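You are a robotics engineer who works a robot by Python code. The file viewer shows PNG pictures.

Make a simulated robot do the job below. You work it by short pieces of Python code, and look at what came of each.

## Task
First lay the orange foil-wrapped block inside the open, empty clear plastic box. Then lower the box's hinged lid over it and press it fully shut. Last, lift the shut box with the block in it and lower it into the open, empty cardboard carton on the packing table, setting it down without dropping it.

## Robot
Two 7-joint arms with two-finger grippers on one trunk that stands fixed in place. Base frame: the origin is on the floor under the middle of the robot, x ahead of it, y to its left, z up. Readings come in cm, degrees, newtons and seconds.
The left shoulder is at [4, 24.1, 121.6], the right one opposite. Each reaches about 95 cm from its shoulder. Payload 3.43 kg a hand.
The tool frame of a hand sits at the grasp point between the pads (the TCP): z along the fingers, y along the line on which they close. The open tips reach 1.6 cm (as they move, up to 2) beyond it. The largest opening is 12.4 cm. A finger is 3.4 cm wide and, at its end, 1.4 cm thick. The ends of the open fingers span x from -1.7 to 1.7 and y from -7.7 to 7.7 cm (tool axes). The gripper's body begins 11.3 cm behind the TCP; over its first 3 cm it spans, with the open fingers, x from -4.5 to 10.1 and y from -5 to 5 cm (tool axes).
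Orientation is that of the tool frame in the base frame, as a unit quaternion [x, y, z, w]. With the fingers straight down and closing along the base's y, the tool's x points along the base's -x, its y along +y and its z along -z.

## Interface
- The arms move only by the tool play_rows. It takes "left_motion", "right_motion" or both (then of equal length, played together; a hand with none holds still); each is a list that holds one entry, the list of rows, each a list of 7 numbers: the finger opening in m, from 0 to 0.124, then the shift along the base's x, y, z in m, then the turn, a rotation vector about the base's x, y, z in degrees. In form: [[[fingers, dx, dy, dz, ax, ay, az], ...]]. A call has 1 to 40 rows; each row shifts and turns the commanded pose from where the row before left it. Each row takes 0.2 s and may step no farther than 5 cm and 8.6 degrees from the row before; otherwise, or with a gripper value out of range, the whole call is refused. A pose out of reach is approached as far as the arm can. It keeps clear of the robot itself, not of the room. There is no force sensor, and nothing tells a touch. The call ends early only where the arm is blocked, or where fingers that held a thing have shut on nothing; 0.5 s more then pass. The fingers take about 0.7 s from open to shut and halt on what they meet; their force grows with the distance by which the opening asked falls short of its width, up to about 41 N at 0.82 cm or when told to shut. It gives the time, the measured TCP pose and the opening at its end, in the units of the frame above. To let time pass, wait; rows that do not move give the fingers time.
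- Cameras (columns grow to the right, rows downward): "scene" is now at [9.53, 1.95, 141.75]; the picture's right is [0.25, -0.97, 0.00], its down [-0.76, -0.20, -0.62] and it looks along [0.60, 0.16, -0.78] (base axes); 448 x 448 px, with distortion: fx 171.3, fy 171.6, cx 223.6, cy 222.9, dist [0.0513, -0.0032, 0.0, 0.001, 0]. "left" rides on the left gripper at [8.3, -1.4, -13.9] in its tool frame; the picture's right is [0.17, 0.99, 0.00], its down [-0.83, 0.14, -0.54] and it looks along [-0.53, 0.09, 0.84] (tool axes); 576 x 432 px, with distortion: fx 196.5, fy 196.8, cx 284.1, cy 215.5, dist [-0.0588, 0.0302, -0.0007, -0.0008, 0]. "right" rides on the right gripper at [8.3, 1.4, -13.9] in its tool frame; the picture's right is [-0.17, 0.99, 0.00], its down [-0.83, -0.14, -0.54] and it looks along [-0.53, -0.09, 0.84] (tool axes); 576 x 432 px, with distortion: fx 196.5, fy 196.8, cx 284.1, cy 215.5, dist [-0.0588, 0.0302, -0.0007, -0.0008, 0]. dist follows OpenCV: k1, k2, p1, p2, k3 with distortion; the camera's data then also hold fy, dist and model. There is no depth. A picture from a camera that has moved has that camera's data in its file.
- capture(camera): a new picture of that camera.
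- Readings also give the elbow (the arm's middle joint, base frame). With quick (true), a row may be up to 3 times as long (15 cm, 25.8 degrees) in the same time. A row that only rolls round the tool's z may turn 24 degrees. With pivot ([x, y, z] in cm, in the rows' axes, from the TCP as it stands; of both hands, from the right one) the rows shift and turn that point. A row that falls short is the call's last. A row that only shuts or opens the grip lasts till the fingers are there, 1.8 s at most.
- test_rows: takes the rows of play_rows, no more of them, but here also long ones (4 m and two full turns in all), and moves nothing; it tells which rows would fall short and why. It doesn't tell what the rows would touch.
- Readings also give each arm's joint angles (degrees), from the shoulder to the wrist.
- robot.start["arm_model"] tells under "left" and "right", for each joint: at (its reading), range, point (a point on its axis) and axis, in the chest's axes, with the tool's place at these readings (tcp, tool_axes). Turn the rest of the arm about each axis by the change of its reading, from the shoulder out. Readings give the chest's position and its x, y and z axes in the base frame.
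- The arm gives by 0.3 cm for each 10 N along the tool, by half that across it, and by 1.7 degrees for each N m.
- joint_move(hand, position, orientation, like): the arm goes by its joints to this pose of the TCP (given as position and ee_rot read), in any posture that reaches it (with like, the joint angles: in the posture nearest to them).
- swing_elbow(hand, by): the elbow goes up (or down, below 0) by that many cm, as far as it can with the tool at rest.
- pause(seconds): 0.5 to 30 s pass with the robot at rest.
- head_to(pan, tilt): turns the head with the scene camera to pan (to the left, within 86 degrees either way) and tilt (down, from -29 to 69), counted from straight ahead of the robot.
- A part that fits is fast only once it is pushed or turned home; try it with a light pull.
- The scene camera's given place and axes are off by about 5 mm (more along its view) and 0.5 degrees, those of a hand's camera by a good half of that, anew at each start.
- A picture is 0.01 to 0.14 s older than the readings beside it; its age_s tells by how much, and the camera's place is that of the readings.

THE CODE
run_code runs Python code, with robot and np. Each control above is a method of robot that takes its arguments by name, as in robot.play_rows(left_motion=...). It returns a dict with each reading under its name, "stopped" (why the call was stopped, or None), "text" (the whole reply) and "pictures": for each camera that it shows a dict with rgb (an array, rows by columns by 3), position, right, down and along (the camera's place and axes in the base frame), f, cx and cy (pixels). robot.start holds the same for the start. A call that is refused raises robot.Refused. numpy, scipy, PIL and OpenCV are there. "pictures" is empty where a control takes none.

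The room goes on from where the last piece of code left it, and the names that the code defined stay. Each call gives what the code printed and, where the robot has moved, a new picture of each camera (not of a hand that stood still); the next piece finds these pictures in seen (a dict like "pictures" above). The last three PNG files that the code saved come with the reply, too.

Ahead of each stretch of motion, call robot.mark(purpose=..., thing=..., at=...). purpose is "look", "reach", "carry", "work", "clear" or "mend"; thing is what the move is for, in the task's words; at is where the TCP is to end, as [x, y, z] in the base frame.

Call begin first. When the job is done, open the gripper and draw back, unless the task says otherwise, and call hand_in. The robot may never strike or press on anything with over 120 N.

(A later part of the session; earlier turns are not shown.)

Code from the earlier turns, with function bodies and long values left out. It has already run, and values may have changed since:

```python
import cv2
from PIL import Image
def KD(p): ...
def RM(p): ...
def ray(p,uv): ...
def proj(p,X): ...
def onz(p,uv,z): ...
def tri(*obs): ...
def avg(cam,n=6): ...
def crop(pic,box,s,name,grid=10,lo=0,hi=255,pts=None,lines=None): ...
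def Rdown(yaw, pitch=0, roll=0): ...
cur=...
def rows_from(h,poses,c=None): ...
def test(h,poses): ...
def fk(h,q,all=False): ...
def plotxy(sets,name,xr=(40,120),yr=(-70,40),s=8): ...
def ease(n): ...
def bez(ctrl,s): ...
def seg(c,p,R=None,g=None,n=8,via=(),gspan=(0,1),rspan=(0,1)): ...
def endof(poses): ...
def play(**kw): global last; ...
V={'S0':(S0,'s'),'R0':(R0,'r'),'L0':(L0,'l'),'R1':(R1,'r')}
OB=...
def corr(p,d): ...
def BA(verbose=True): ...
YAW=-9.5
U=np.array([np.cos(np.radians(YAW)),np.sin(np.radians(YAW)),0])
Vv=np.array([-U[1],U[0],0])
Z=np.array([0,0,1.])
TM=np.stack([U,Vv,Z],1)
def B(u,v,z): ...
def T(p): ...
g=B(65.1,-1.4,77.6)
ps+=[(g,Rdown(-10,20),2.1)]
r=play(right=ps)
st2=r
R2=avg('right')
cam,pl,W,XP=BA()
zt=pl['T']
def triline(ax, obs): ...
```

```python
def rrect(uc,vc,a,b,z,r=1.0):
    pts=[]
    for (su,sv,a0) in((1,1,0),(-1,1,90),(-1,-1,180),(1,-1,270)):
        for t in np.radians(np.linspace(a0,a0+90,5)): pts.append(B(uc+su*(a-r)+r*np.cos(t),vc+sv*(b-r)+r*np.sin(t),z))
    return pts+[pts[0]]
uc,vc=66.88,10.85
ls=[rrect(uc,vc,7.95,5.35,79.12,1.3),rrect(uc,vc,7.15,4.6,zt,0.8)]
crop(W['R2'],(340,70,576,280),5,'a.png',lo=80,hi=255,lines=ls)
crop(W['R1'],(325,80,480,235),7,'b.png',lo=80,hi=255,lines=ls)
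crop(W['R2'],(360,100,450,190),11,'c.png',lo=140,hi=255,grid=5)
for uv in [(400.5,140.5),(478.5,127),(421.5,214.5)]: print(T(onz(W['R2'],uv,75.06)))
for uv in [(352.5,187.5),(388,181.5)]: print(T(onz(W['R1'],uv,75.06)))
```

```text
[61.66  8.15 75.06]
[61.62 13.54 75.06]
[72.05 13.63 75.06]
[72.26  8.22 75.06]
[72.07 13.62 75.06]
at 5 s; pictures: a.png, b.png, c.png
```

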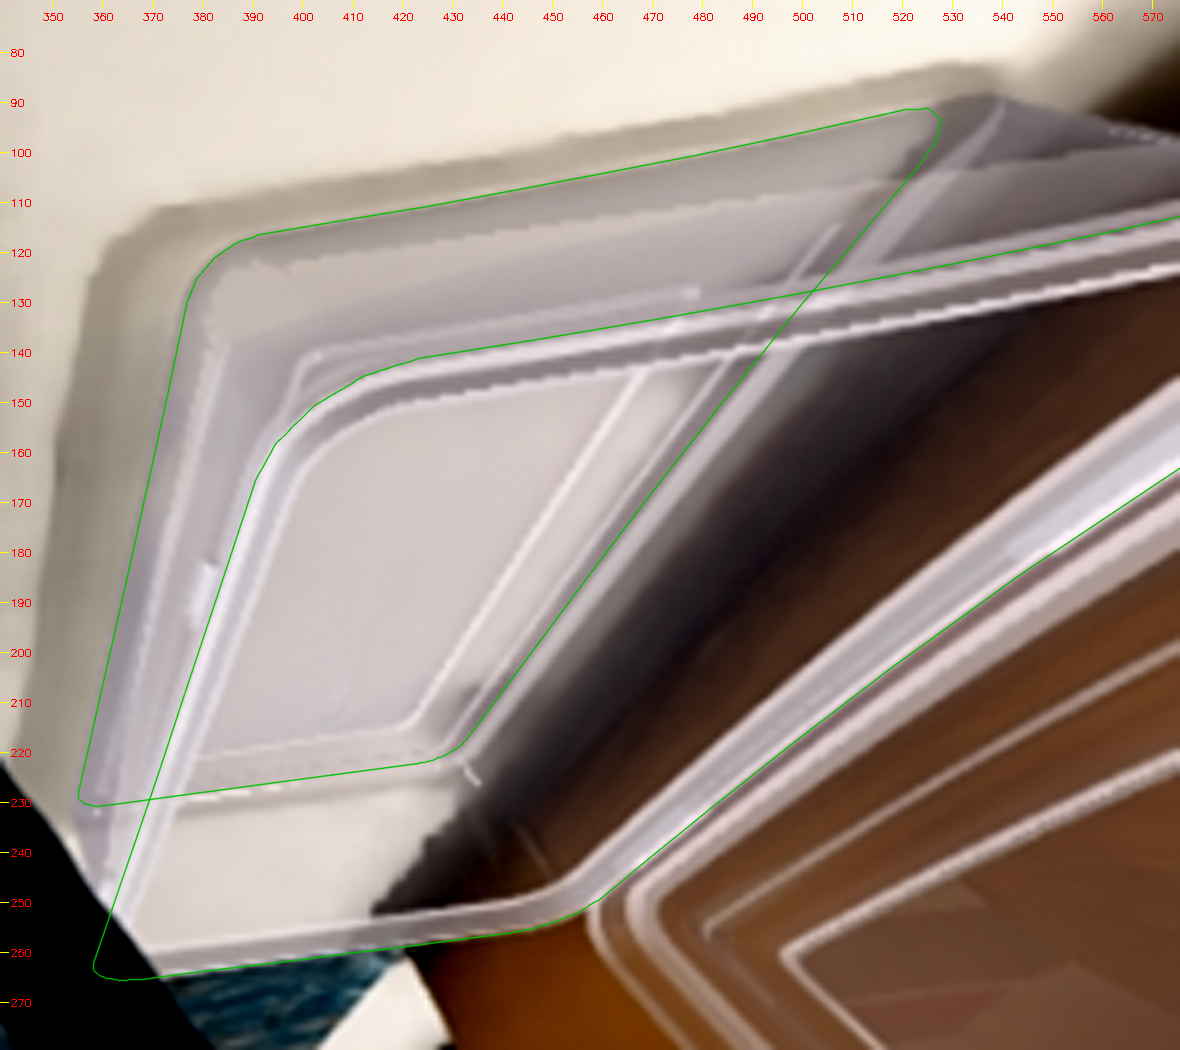

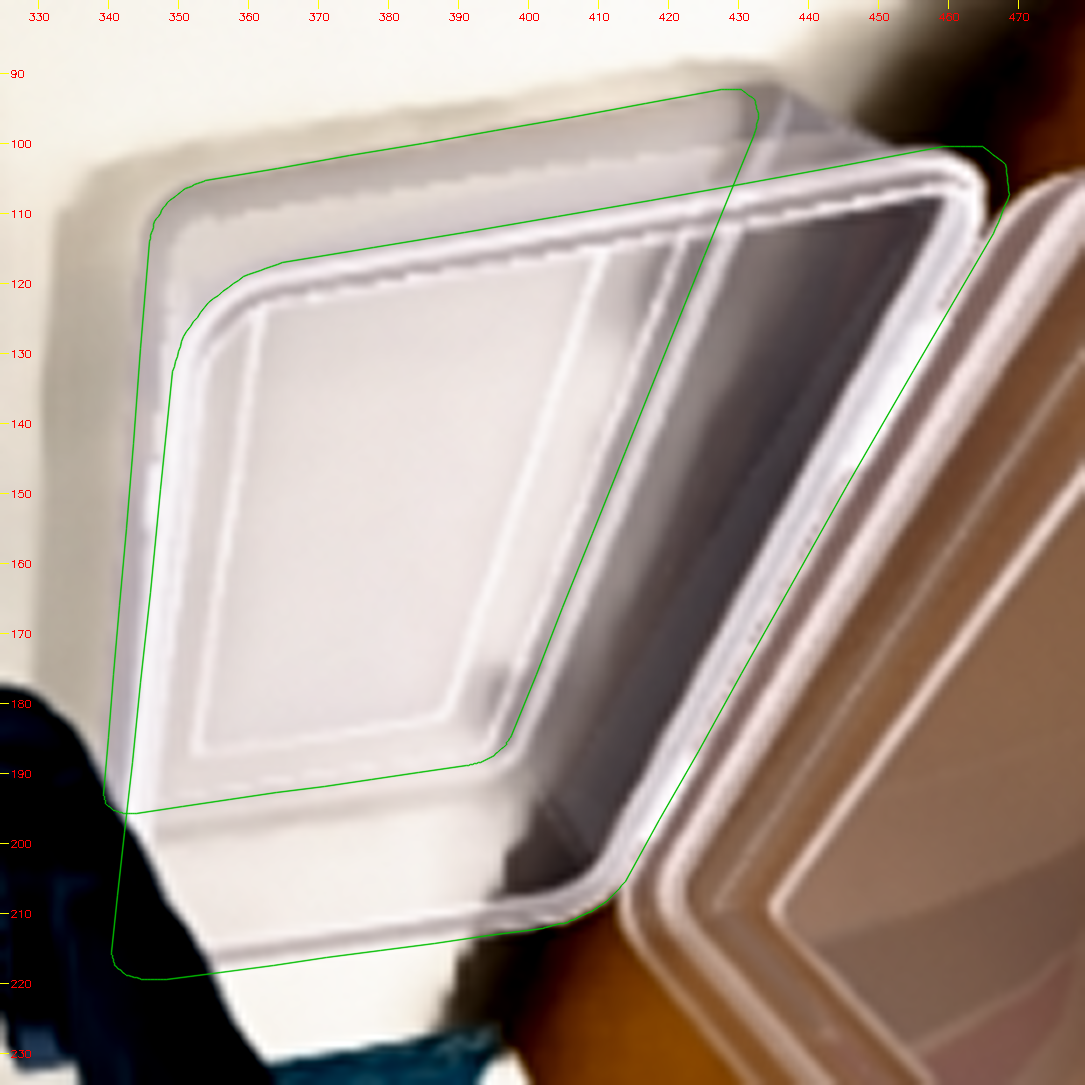

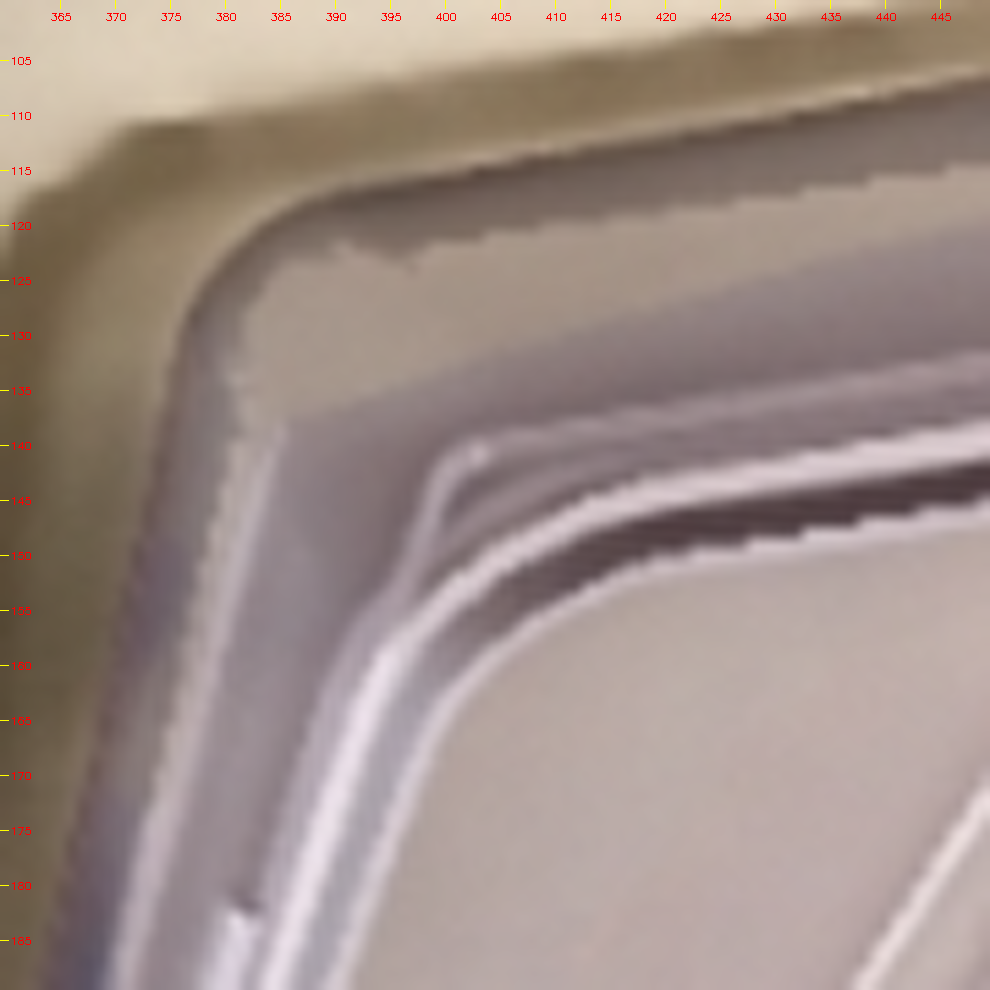

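```python
h=B(66.85,10.2,82.7)
ps=seg(cur['right'],h,Rdown(-9.7,20),n=12,via=[B(65.1,-1.4,86.5),B(66.85,10.2,87.5)])
test('right',ps)
robot.mark(purpose='carry',thing='orange foil-wrapped block',at=B(66.8,10.2,77.8).tolist())
r=play(right=ps); st3=r
print(T(r['right_position']))
R3=avg('right'); S3=avg('scene'); L3=avg('left')
w3=corr(R3,cam['r'])
crop(w3,(150,70,450,330),4,'a.png',lines=ls)
crop(w3,(150,70,450,330),4,'b.png')
crop(S3,(220,165,310,255),10,'c.png')
```

```text
every row is in reach
stopped: None t 8.4
right cmd [67.62 -0.97 82.7 ] meas [67.65, -0.93, 82.73] rot err [-0.17  0.01  0.11] open 2.63 q [76.5, 7.0, -94.4, 63.9, -144.0, 85.6, -132.1] elbow [39.63, -25.28, 113.01]
[66.88 10.25 82.73]
at 8 s; pictures: scene, right, a.png, b.png, c.png
```

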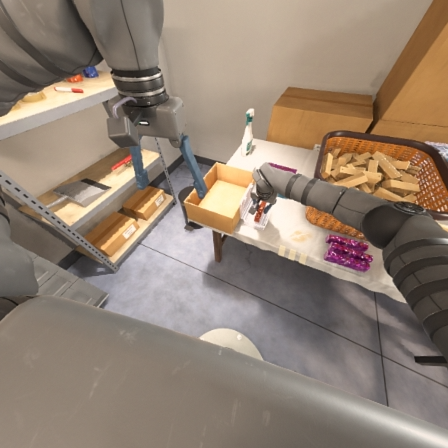

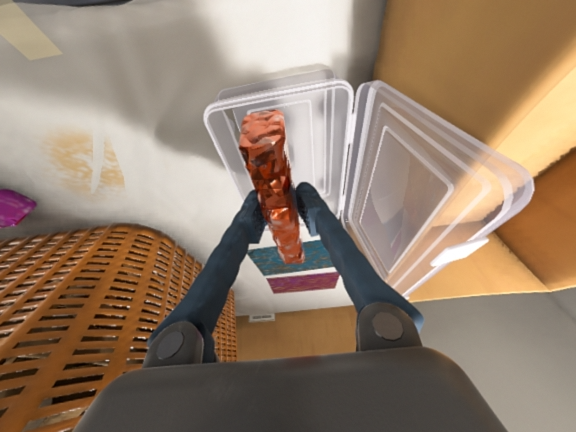

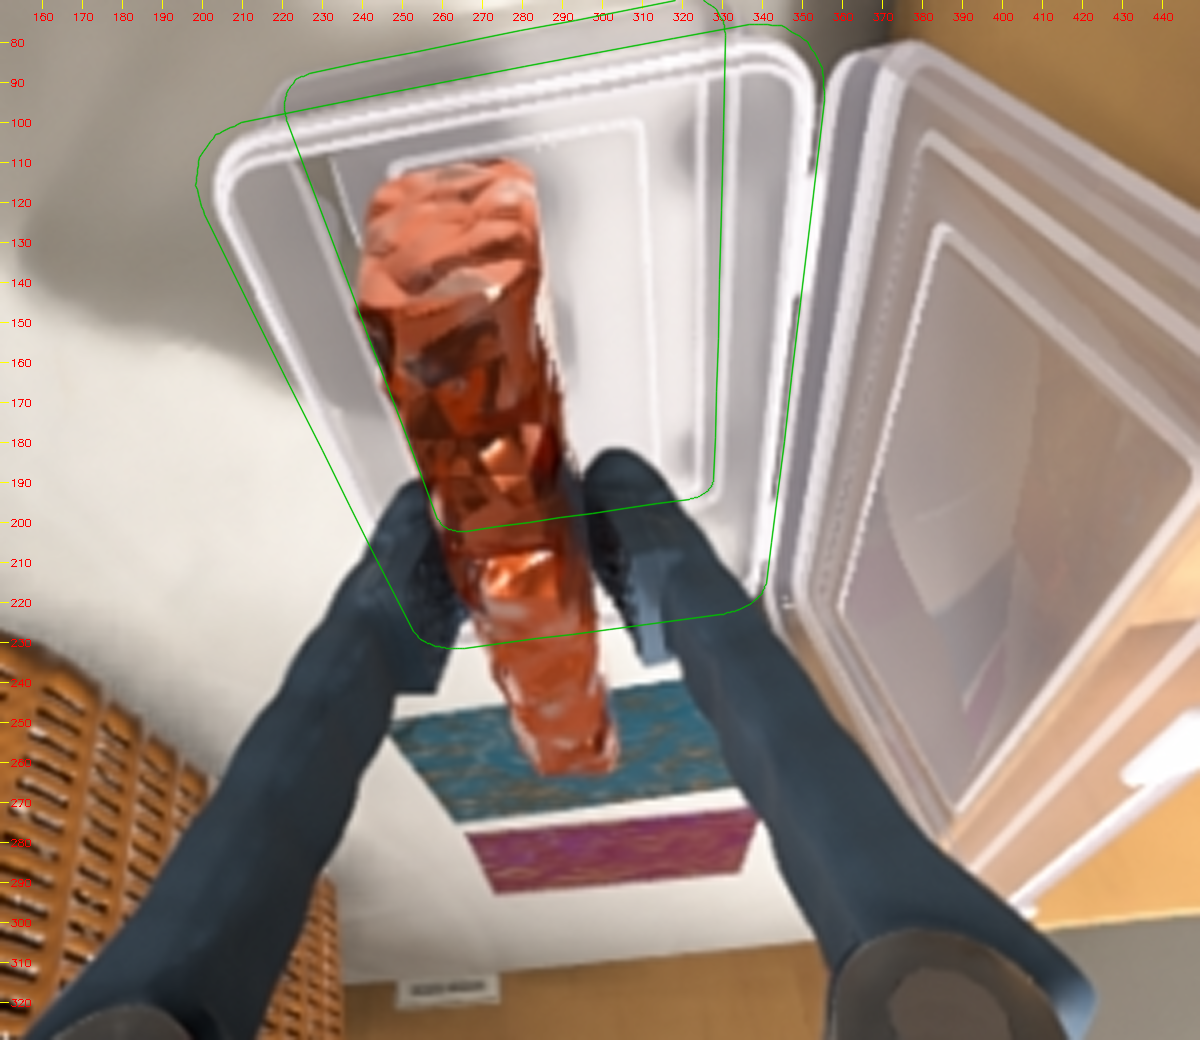

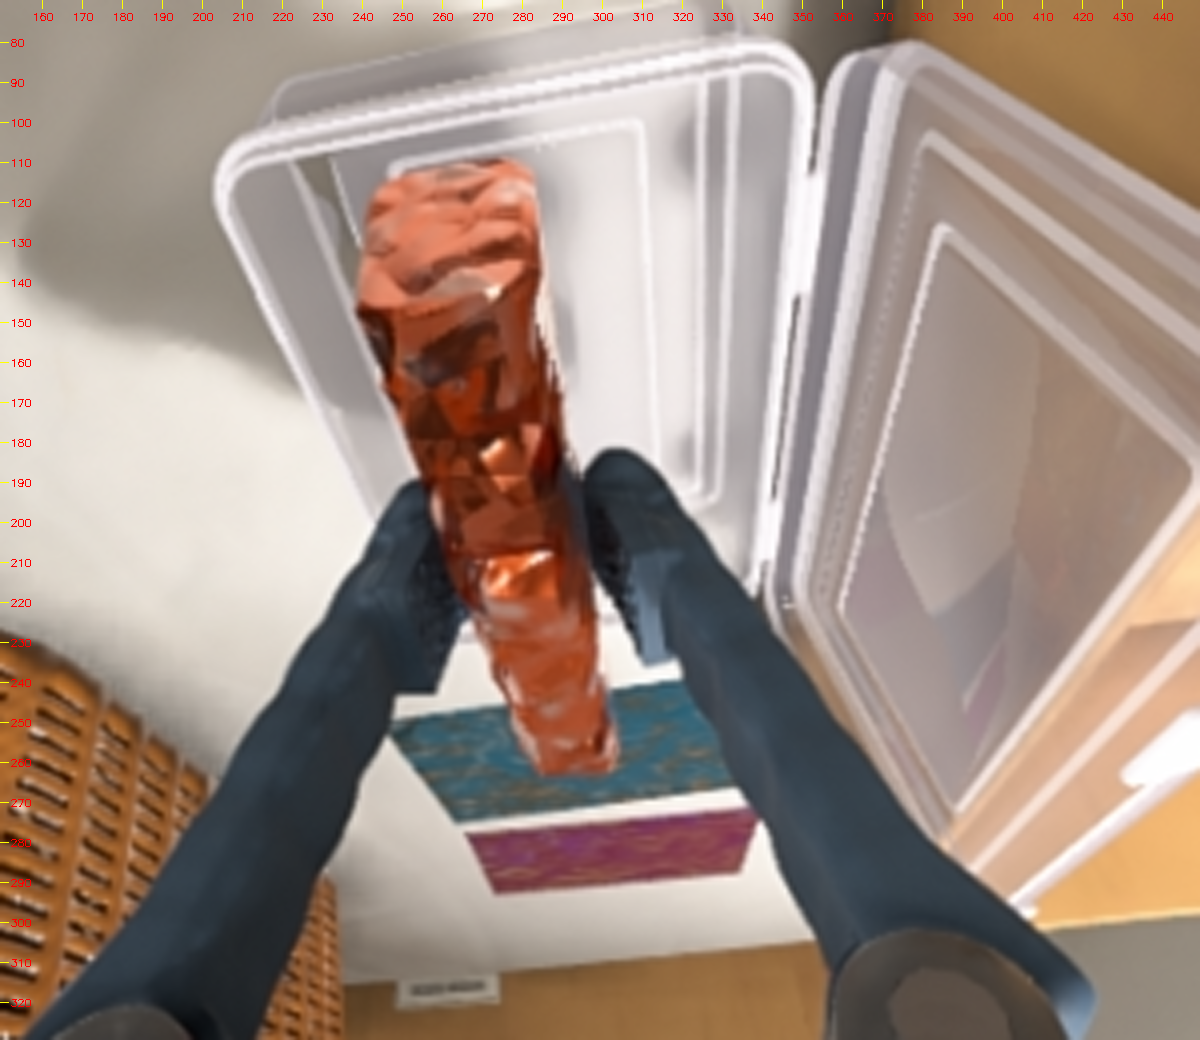

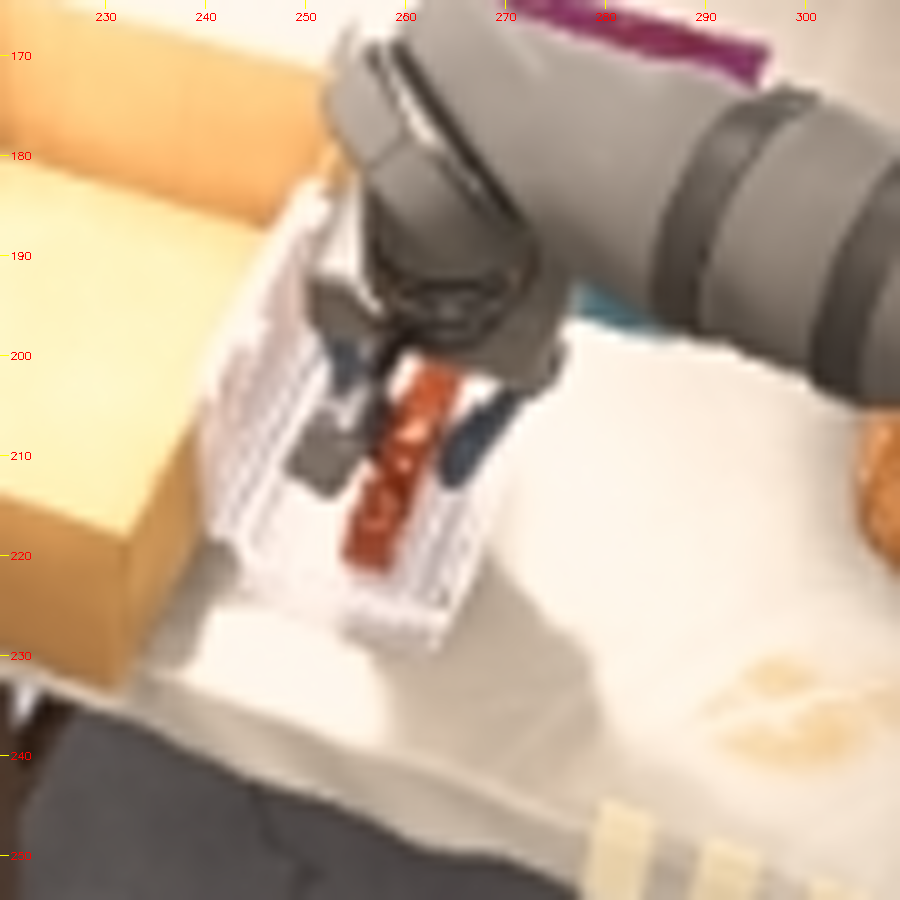

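```python
crop(R3,(195,55,390,135),6,'a.png',grid=10,lo=80)
crop(R3,(345,70,545,310),5,'b.png',lo=40)
crop(R3,(240,180,370,300),8,'c.png',grid=5)
V['R3']=(R3,'r')
for n,uv in dict(t1c=(63,54),t1d=(28.5,59.5),tealNR=(246,249),tealFR=(263.2,275.2),purNR=(265.3,277.8),purFR=(273,293),lidA=(359.3,222)).items(): OB[n][1]['R3']=uv
OB['botNL']=(None,{'R2':(478.5,127),'R3':(309.3,99.5)})
OB['botNR']=(None,{'R2':(400.5,140.5),'R3':(247,110.3)})
OB['lidB']=(None,{'R1':(490,134),'R3':(385,125.8)})
OB['lidC']=(None,{'R1':(572,171),'R3':(450,186)})
OB['lidD']=(None,{'R1':(469.5,246),'R3':(388.7,272.7)})
cam,pl,W,XP=BA(); zt=pl['T']
for n in ('lidA','lidB','lidC','lidD','botFL','botNL','botNR'): print(n,T(XP[n]))
```

```text
{'s': array([-0.017, -0.052, -0.26 , -0.405, -0.077,  0.194, -0.001]), 'r': array([ 0.003, -0.097, -0.081, -0.126,  0.196,  0.024,  0.002]), 'l': array([-0.169,  0.225, -0.066, -0.31 , -0.012, -0.168,  0.001])} {'T': np.float64(74.92662602188052), 'C': np.float64(86.90184903081864)} sd [0.27688971 0.29998714] cost 31.35174192173675
t1a [ 49.67 -11.65  74.34] {'R1': [0.1, 0.0], 'R0': [-0.1, -0.1], 'L0': [-0.2, -0.2]}
t1b [ 49.37 -14.12  74.28] {'R1': [-0.1, 0.0], 'R0': [0.1, -0.1], 'L0': [0.1, 0.2]}
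t2a [ 49.   -15.88  74.4 ] {'R1': [0.1, -0.0], 'R0': [0.0, -0.1], 'L0': [-0.3, -0.1]}
t2b [ 48.58 -18.36  74.29] {'R1': [-0.1, 0.1], 'R0': [0.1, -0.3], 'L0': [0.2, 0.2]}
t3a [ 48.35 -20.09  74.45] {'R1': [0.0, -0.0], 'R0': [0.0, 0.0], 'L0': [-0.1, -0.1]}
t3b [ 47.8  -22.53  74.37] {'R1': [0.0, -0.0], 'R0': [0.1, -0.0], 'L0': [-0.2, -0.1]}
t1c [ 54.76 -12.25  74.9 ] {'R1': [-0.0, -0.1], 'R0': [-0.0, 0.2], 'L0': [0.3, 0.1], 'S0': [0.4, 0.1], 'R2': [0.0, 0.3], 'R3': [0.0, -0.3]}
t1d [ 54.45 -14.62  74.97] {'R1': [-0.2, 0.1], 'R0': [0.5, 0.3], 'L0': [0.2, 0.3], 'S0': [-0.1, 0.0], 'R2': [-0.1, -0.2], 'R3': [0.0, 0.1]}
t2c [ 54.06 -16.77  74.86] {'R1': [0.2, 0.1], 'R0': [-0.0, 0.2], 'L0': [-0.0, -0.1], 'S0': [0.4, -0.3], 'R2': [-0.1, -0.1]}
t2d [ 53.65 -19.12  74.95] {'R1': [-0.3, -0.0], 'R0': [0.3, 0.2], 'L0': [0.2, -0.1], 'S0': [0.0, 0.1], 'R2': [0.1, 0.0]}
t3c [ 53.34 -21.24  74.9 ] {'R1': [0.0, -0.2], 'R0': [-0.2, 0.1], 'L0': [-0.1, -0.0], 'S0': [-0.1, -0.7], 'R2': [-0.0, 0.1]}
t3d [ 52.81 -23.62  74.93] {'R1': [-0.0, 0.1], 'L0': [0.1, -0.3], 'S0': [-0.2, -0.1], 'R2': [0.0, 0.0]}
tealNR [ 85.48 -14.39  74.8 ] {'R1': [0.1, -0.1], 'R0': [0.2, 0.3], 'L0': [0.3, 0.2], 'S0': [-0.2, 0.3], 'R2': [0.0, -0.1], 'R3': [-1.6, 0.8]}
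tealFR [ 98.96 -16.23  74.94] {'R1': [0.2, -0.1], 'R0': [-0.2, -0.2], 'S0': [0.2, -0.1], 'R2': [-0.1, 0.1], 'R3': [0.1, -0.0]}
tealFL [101.59   2.62  74.92] {'R1': [-0.0, 0.1], 'R0': [0.2, -0.1], 'S0': [-0.0, 0.0], 'R2': [-0.1, 0.0]}
purNR [100.87 -16.46  74.98] {'R1': [0.0, -0.1], 'R0': [0.0, 0.2], 'S0': [-0.1, 0.3], 'R2': [-0.2, -0.1], 'R3': [0.1, 0.1]}
purFR [114.14 -19.4   75.  ] {'R1': [0.0, -0.4], 'R0': [-0.2, 0.0], 'S0': [0.2, 0.0], 'R2': [0.0, 0.0], 'R3': [0.2, 0.0]}
purNL [105.05   1.84  74.95] {'S0': [-0.1, 0.2], 'R0': [-0.2, 0.1], 'L0': [0.1, 0.0]}
cNR [54.56 10.04 86.89] {'S0': [-0.1, -0.0], 'L0': [-0.0, -0.0]}
cNL [58.68 33.58 86.88] {'S0': [0.0, -0.0], 'L0': [-0.0, -0.0], 'R0': [0.0, -0.0]}
cFL [91.92 27.91 87.  ] {'S0': [-0.1, -0.0], 'L0': [0.2, 0.1], 'R0': [-0.3, -0.1]}
cFR [87.77  4.42 86.84] {'S0': [0.6, -0.2], 'L0': [-0.5, -0.1], 'R0': [0.1, 0.3], 'R1': [-0.2, 0.1], 'R2': [0.4, -0.3]}
cNRb [54.58 10.   74.93] {'S0': [-0.6, 0.6], 'L0': [-0.2, 0.3]}
cNLb [58.77 33.83 74.92] {'S0': [-0.1, -0.1], 'L0': [-0.1, -0.0]}
lidA [74.3   5.48 81.11] {'R0': [0.1, -0.8], 'R1': [-0.1, -0.2], 'R2': [-0.1, 0.2], 'R3': [0.2, 0.1]}
botFL [73.39  1.52 75.06] {'R1': [0.1, -0.1], 'R2': [-0.0, 0.0]}
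botNL [63.16  3.29 74.96] {'R2': [-0.0, 0.1], 'R3': [0.0, -0.1]}
botNR [62.21 -2.12 75.02] {'R2': [0.0, -0.3], 'R3': [-0.0, 0.4]}
lidB [63.67  7.34 81.05] {'R1': [0.0, -0.2], 'R3': [-0.0, 0.1]}
lidC [63.59  8.08 86.89] {'R1': [0.0, 0.5], 'R3': [-0.0, -0.2]}
lidD [74.56  6.5  86.83] {'R1': [0.0, 0.1], 'R3': [-0.0, -0.1]}
lidA [72.38 17.67 81.11]
lidB [61.58 17.74 81.05]
lidC [61.38 18.46 86.89]
lidD [72.47 18.72 86.83]
botFL [72.13 13.61 75.06]
botNL [61.75 13.67 74.96]
botNR [61.71  8.18 75.02]
at 8 s; pictures: a.png, b.png, c.png
```

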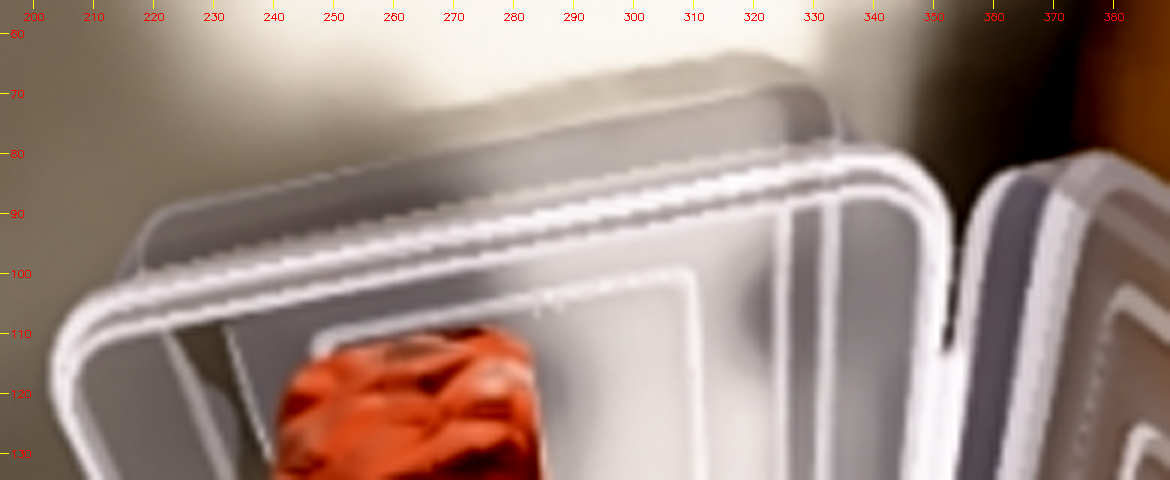

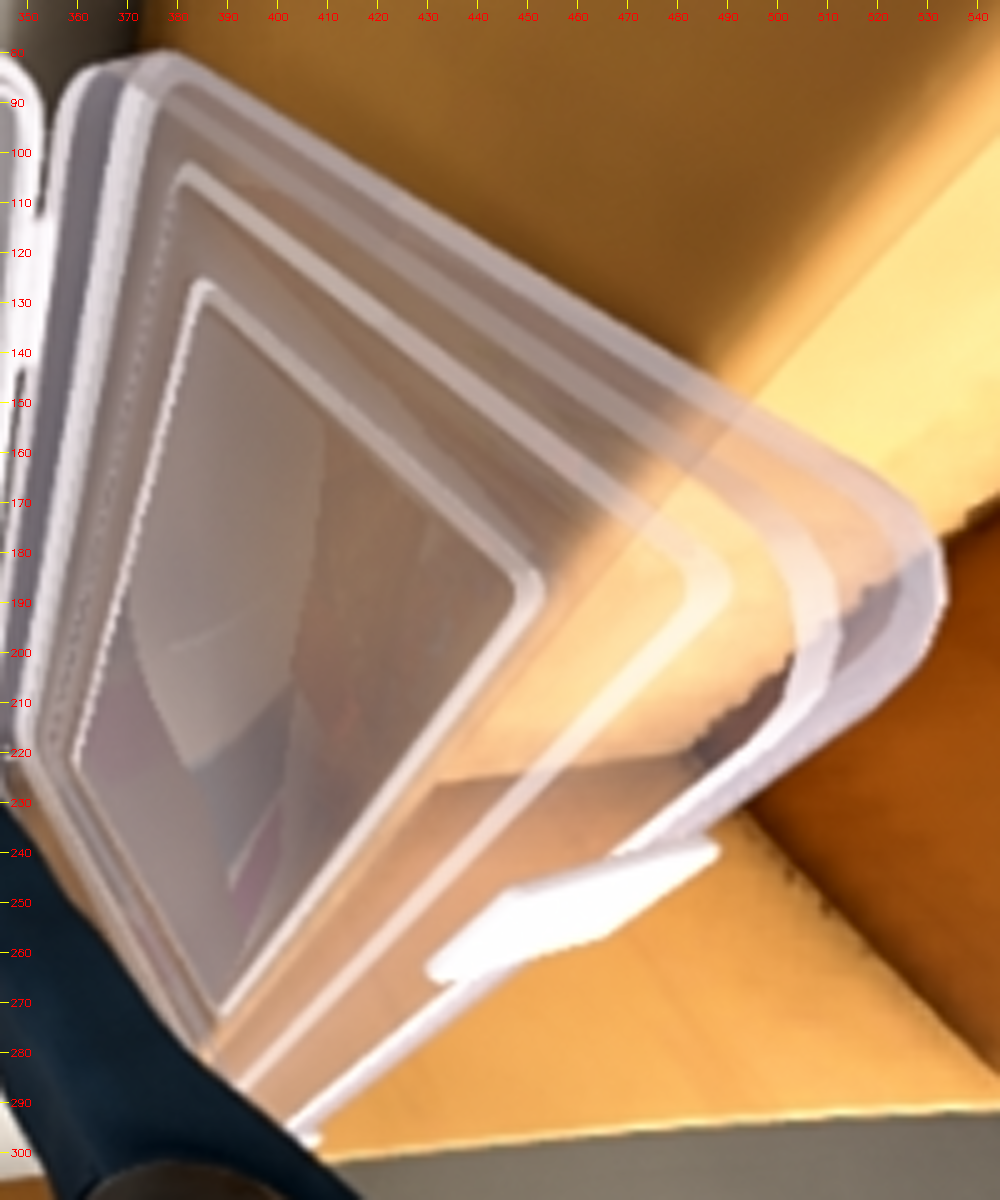

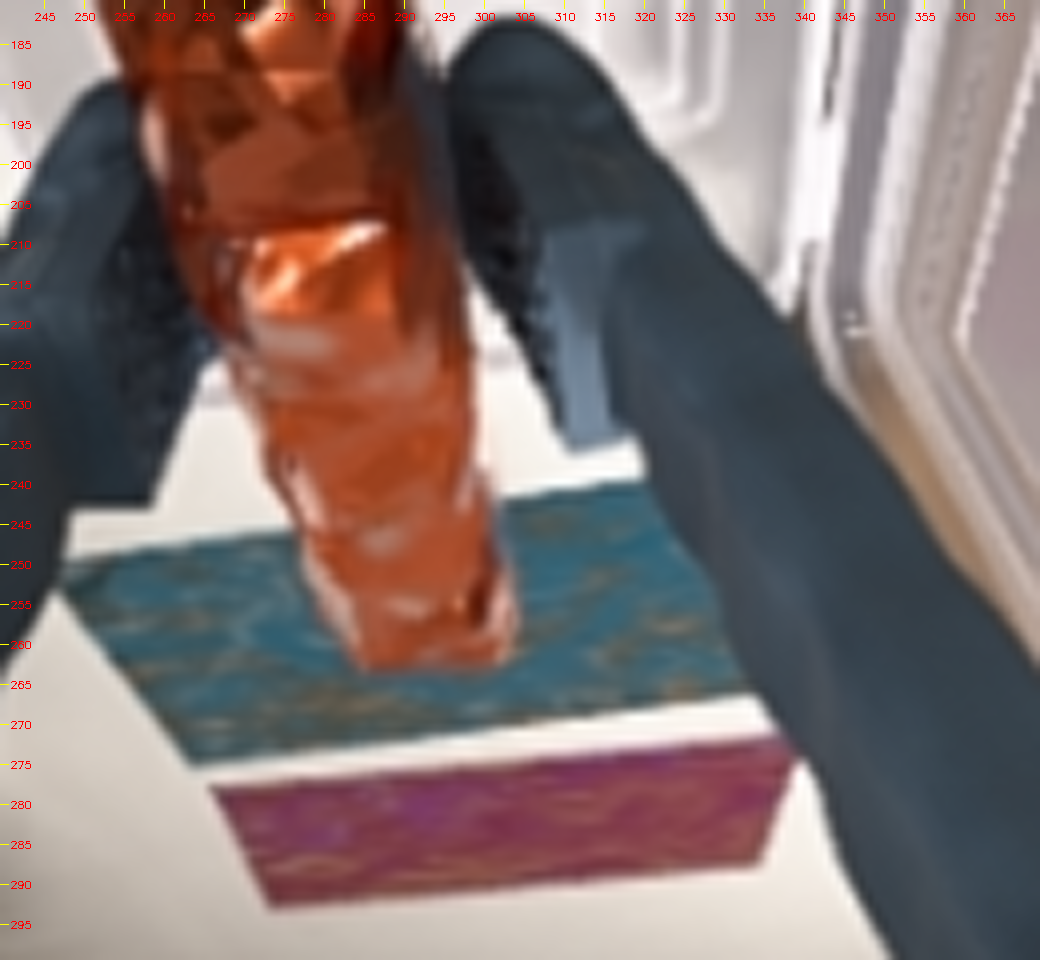

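```python
del OB['tealNR'][1]['R3']; OB['purFL']=('T',{'R3':(334.3,287.6),'S0':(267.7,162),'R0':(325.5,314.5)})
cam,pl,W,XP=BA(False); zt=pl['T']
for n in ('lidA','lidB','lidC','lidD','botFL','botNL','botNR'): print(n,T(XP[n]))
print('far rim outer',triline(1,[('R0',(320,252.3)),('R0',(340,253)),('R1',(360,217.8)),('R1',(400,212.3)),('R2',(375,264.8)),('R2',(435,256.7)),('R3',(302,226.3)),('R3',(267,230.3))]))
print('near rim inner top',triline(1,[('R0',(325,211)),('R1',(380,120.3)),('R1',(445,109)),('R2',(430,149.3)),('R2',(570,124.3)),('R3',(225,109.2)),('R3',(315,90.8))]))
print('near rim white mid',triline(1,[('R1',(380,116.3)),('R1',(445,103.5)),('R2',(430,142.5)),('R2',(570,115.5)),('R3',(225,102.7)),('R3',(315,84.3))]))
print('hinge rim inner',triline(0,[('R1',(449.5,124.5)),('R1',(416,191.5)),('R2',(570,149)),('R2',(470,231.5)),('R3',(345,130)),('R3',(338,195))]))
print('front rim inner',triline(0,[('R1',(353,140)),('R1',(347,190)),('R2',(397.5,170)),('R2',(370,243)),('R3',(212,133)),('R3',(232.5,175))]))
print('front rim outer',triline(0,[('R1',(349,135)),('R1',(343,190)),('R2',(386,170)),('R3',(207.5,133)),('R3',(229.5,175))]))
print('near bottom',triline(1,[('R2',(400,115)),('R2',(520,91.5)),('R1',(355,105)),('R1',(425,92.3)),('R3',(230,87.5)),('R3',(320,69.7))]))
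for z in (78.7,78.9,79.1): print(z,[T(onz(W['R3'],uv,z)) for uv in[(270,100),(270,91.3),(270,89.3),(302,226.3)]])
dz=st3['right_position'][2]-st2['right_position'][2]
print('block near bottom',T(onz(W['R3'],(263,110.7),zt+dz)),'top',[T(onz(W['R3'],(262,141),z+dz)) for z in(78.3,78.6)],'far',[T(onz(W['R3'],(293,262.5),z+dz)) for z in(78.3,78.6,78.8)])
print('block far',T(tri((W['R0'],(288.7,243.7)),(W['R1'],(293.5,214.8)),(W['R2'],(293,262.5)),(W['L0'],(158,218.3)),(W['S0'],(285.3,212.3)))[0]))
print('block far bottom left (L0)',T(onz(W['L0'],(167.3,212.5),zt)),'near bottom left',T(onz(W['L0'],(171,177),zt)))
print('hinge knuckle ends', [T(tri((W['R1'],a),(W['R3'],b))[0]) for a,b in[((458.5,124.5),(352,113)),((446,146.5),(349,143)),((423,188),(343,195)),((417,198.5),(341,209.5))]])
```

```text
{'s': array([-0.028, -0.071, -0.24 , -0.437, -0.055,  0.199, -0.001]), 'r': array([-0.003, -0.097, -0.113, -0.102,  0.202, -0.001,  0.002]), 'l': array([-0.179,  0.22 , -0.037, -0.284, -0.032, -0.167,  0.001])} {'T': np.float64(74.93966831772491), 'C': np.float64(86.92277715517282)} sd [0.27731276 0.30409778] cost 26.45347592986818
lidA [72.35 17.68 81.11]
lidB [61.57 17.76 81.04]
lidC [61.36 18.48 86.89]
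lidD [72.47 18.74 86.82]
botFL [72.08 13.6  75.08]
botNL [61.73 13.67 74.96]
botNR [61.69  8.18 75.01]
far rim outer (array([74.54, 79.25]), array([ 0.05,  0.05,  0.06,  0.06,  0.05, -0.01, -0.04, -0.12]))
near rim inner top (array([59.55, 79.1 ]), array([ 0.06, -0.02, -0.02, -0.  ,  0.  ,  0.04, -0.04]))
near rim white mid (array([59.24, 78.88]), array([ 0.01, -0.07,  0.03, -0.01,  0.04, -0.02]))
hinge rim inner (array([15.83, 78.64]), array([-0.1 ,  0.01, -0.03,  0.07,  0.07, -0.03]))
front rim inner (array([ 6.02, 79.08]), array([-0.03, -0.02,  0.02,  0.01, -0.02,  0.03]))
front rim outer (array([ 5.59, 78.72]), array([ 0.04,  0.  , -0.02, -0.06,  0.06]))
near bottom (array([59.64, 75.09]), array([-0.  ,  0.  ,  0.01, -0.01,  0.  , -0.  ]))
78.7 [array([59.72, 10.62, 78.7 ]), array([59.2 , 10.73, 78.7 ]), array([59.08, 10.75, 78.7 ]), array([75.31, 11.5 , 78.7 ])]
78.9 [array([59.65, 10.63, 78.9 ]), array([59.13, 10.74, 78.9 ]), array([59.01, 10.77, 78.9 ]), array([75.01, 11.51, 78.9 ])]
79.1 [array([59.57, 10.65, 79.1 ]), array([59.06, 10.76, 79.1 ]), array([58.94, 10.78, 79.1 ]), array([74.71, 11.51, 79.1 ])]
block near bottom [59.64 10.18 80.29] top [array([59.65, 10.17, 83.65]), array([59.47, 10.22, 83.95])] far [array([74.9 ,  9.98, 83.65]), array([74.22, 10.03, 83.95]), array([73.77, 10.07, 84.15])]
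block far [72.23 -1.36 78.77]
block far bottom left (L0) [71.96 -0.15 74.94] near bottom left [58.08 -0.11 74.94]
hinge knuckle ends [array([61.37, 16.15, 79.1 ]), array([63.81, 16.18, 79.06]), array([70.09, 16.23, 79.  ]), array([72.12, 16.11, 79.18])]
at 8 s; pictures: none, as the robot has not moved
```

```python
ps=seg(cur['right'],B(66.97,10.3,80.7),n=5,via=[B(66.97,10.3,82.2)])
r=play(right=ps); st4=r
print(T(r['right_position']))
R4=avg('right'); w4=corr(R4,cam['r'])
uc,vc=66.9,10.87
ls=[rrect(uc,vc,7.35,4.85,79.1,0.9)]
crop(w4,(170,80,400,310),5,'a.png',lines=ls)
d=np.abs(R4['f32']-R3['f32']); Image.fromarray(cv2.resize(((R4['f32']+R3['f32'])/2)[90:280,220:340],None,fx=5,fy=5).astype(np.uint8)).save('b.png')
```

```text
stopped: None t 9.9
right cmd [67.75 -0.89 80.7 ] meas [67.76, -0.58, 80.79] rot err [-0.19  0.01  0.23] open 2.63 q [74.8, 5.7, -94.8, 61.1, -144.2, 83.5, -131.8] elbow [39.36, -24.63, 111.65]
[66.93 10.61 80.79]
at 10 s; pictures: scene, right, a.png, b.png
```

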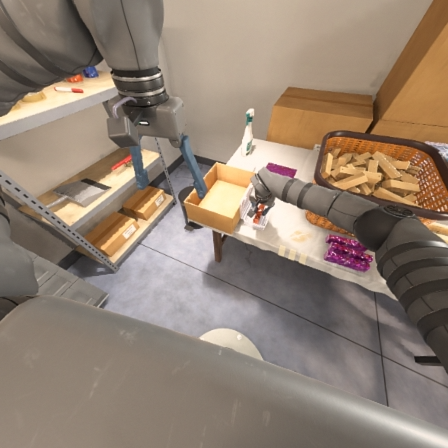

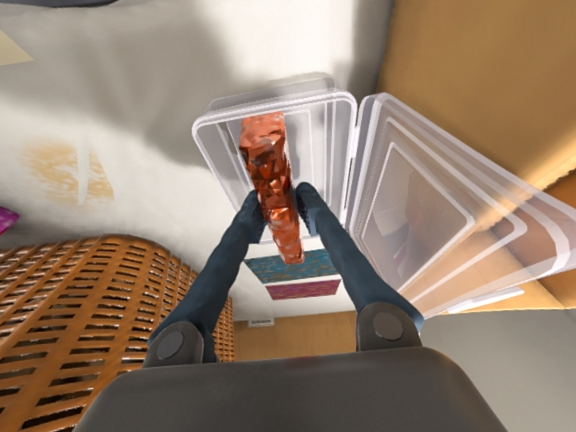

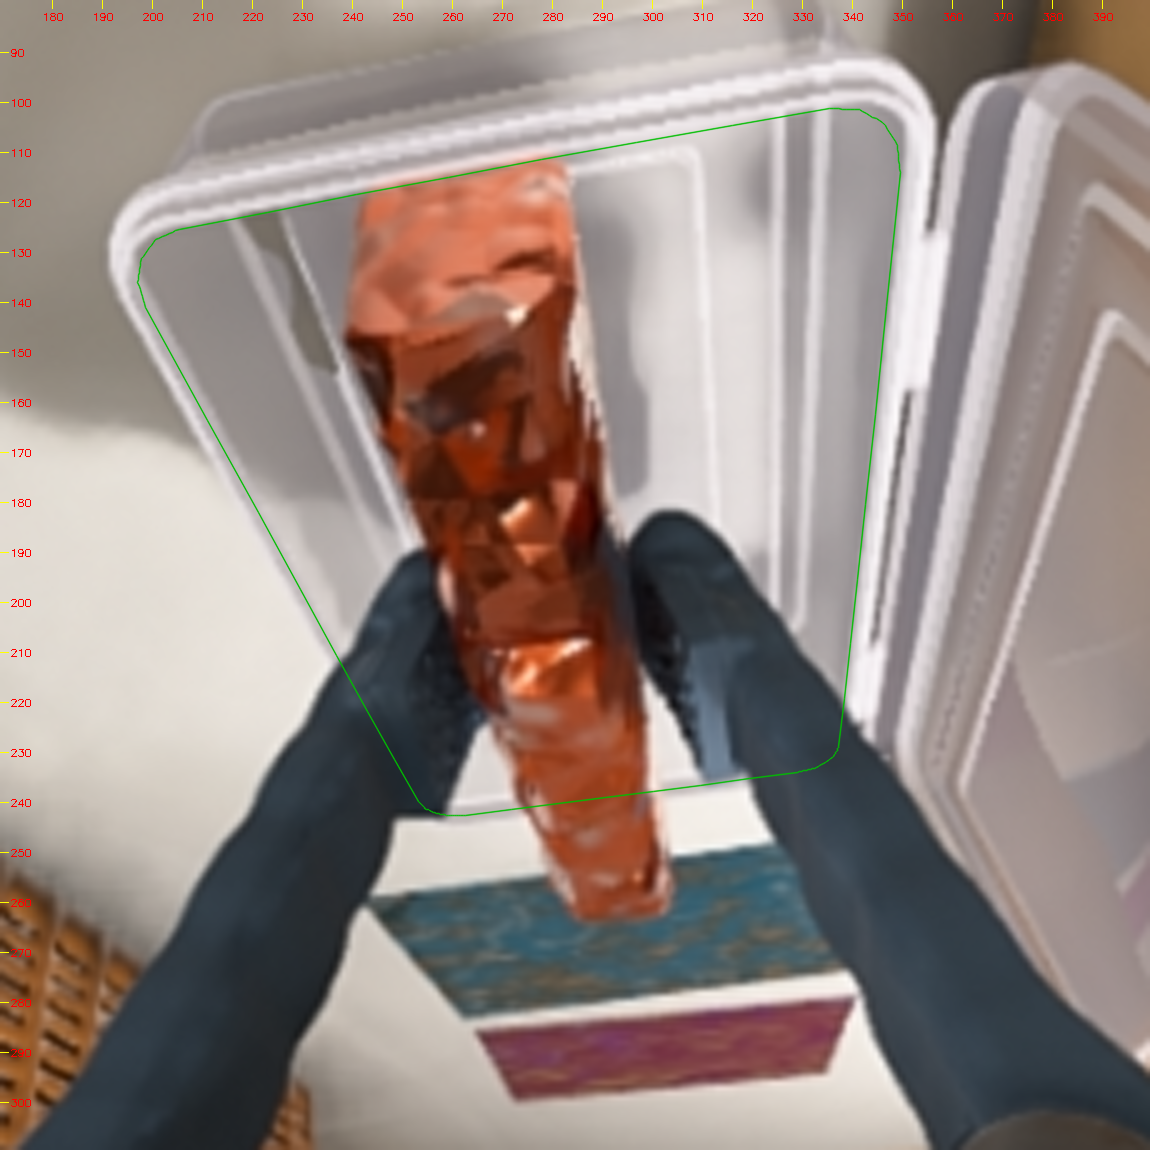

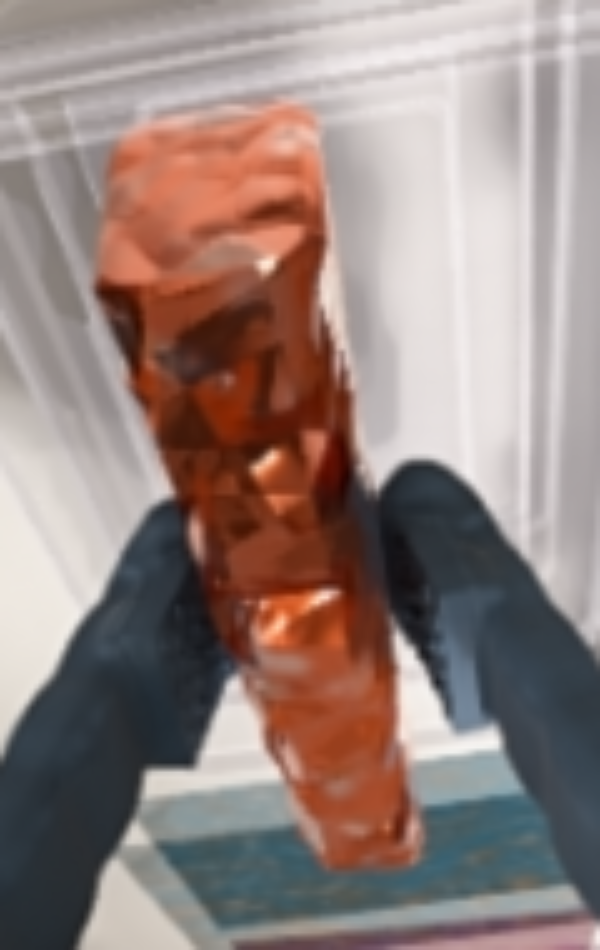

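```python
ps=seg(cur['right'],B(66.95,10.2,77.55),n=6)
r=play(right=ps); st5=r
print(T(r['right_position']))
R5=avg('right'); w5=corr(R5,cam['r']); S5=avg('scene'); L5=avg('left')
crop(w5,(150,80,400,310),5,'a.png',lines=ls)
Image.fromarray(cv2.resize(((R5['f32']+R3['f32'])/2)[90:280,220:340],None,fx=5,fy=5).astype(np.uint8)).save('b.png')
crop(S5,(220,165,310,255),10,'c.png')
```

```text
stopped: None t 11.4
right cmd [67.72 -0.99 77.55] meas [67.67, -0.87, 77.87] rot err [-0.18 -0.1   0.11] open 2.62 q [72.2, 4.8, -95.3, 58.1, -144.5, 80.3, -131.3] elbow [39.08, -23.95, 110.02]
[66.89 10.31 77.87]
at 11 s; pictures: scene, right, a.png, b.png, c.png
```

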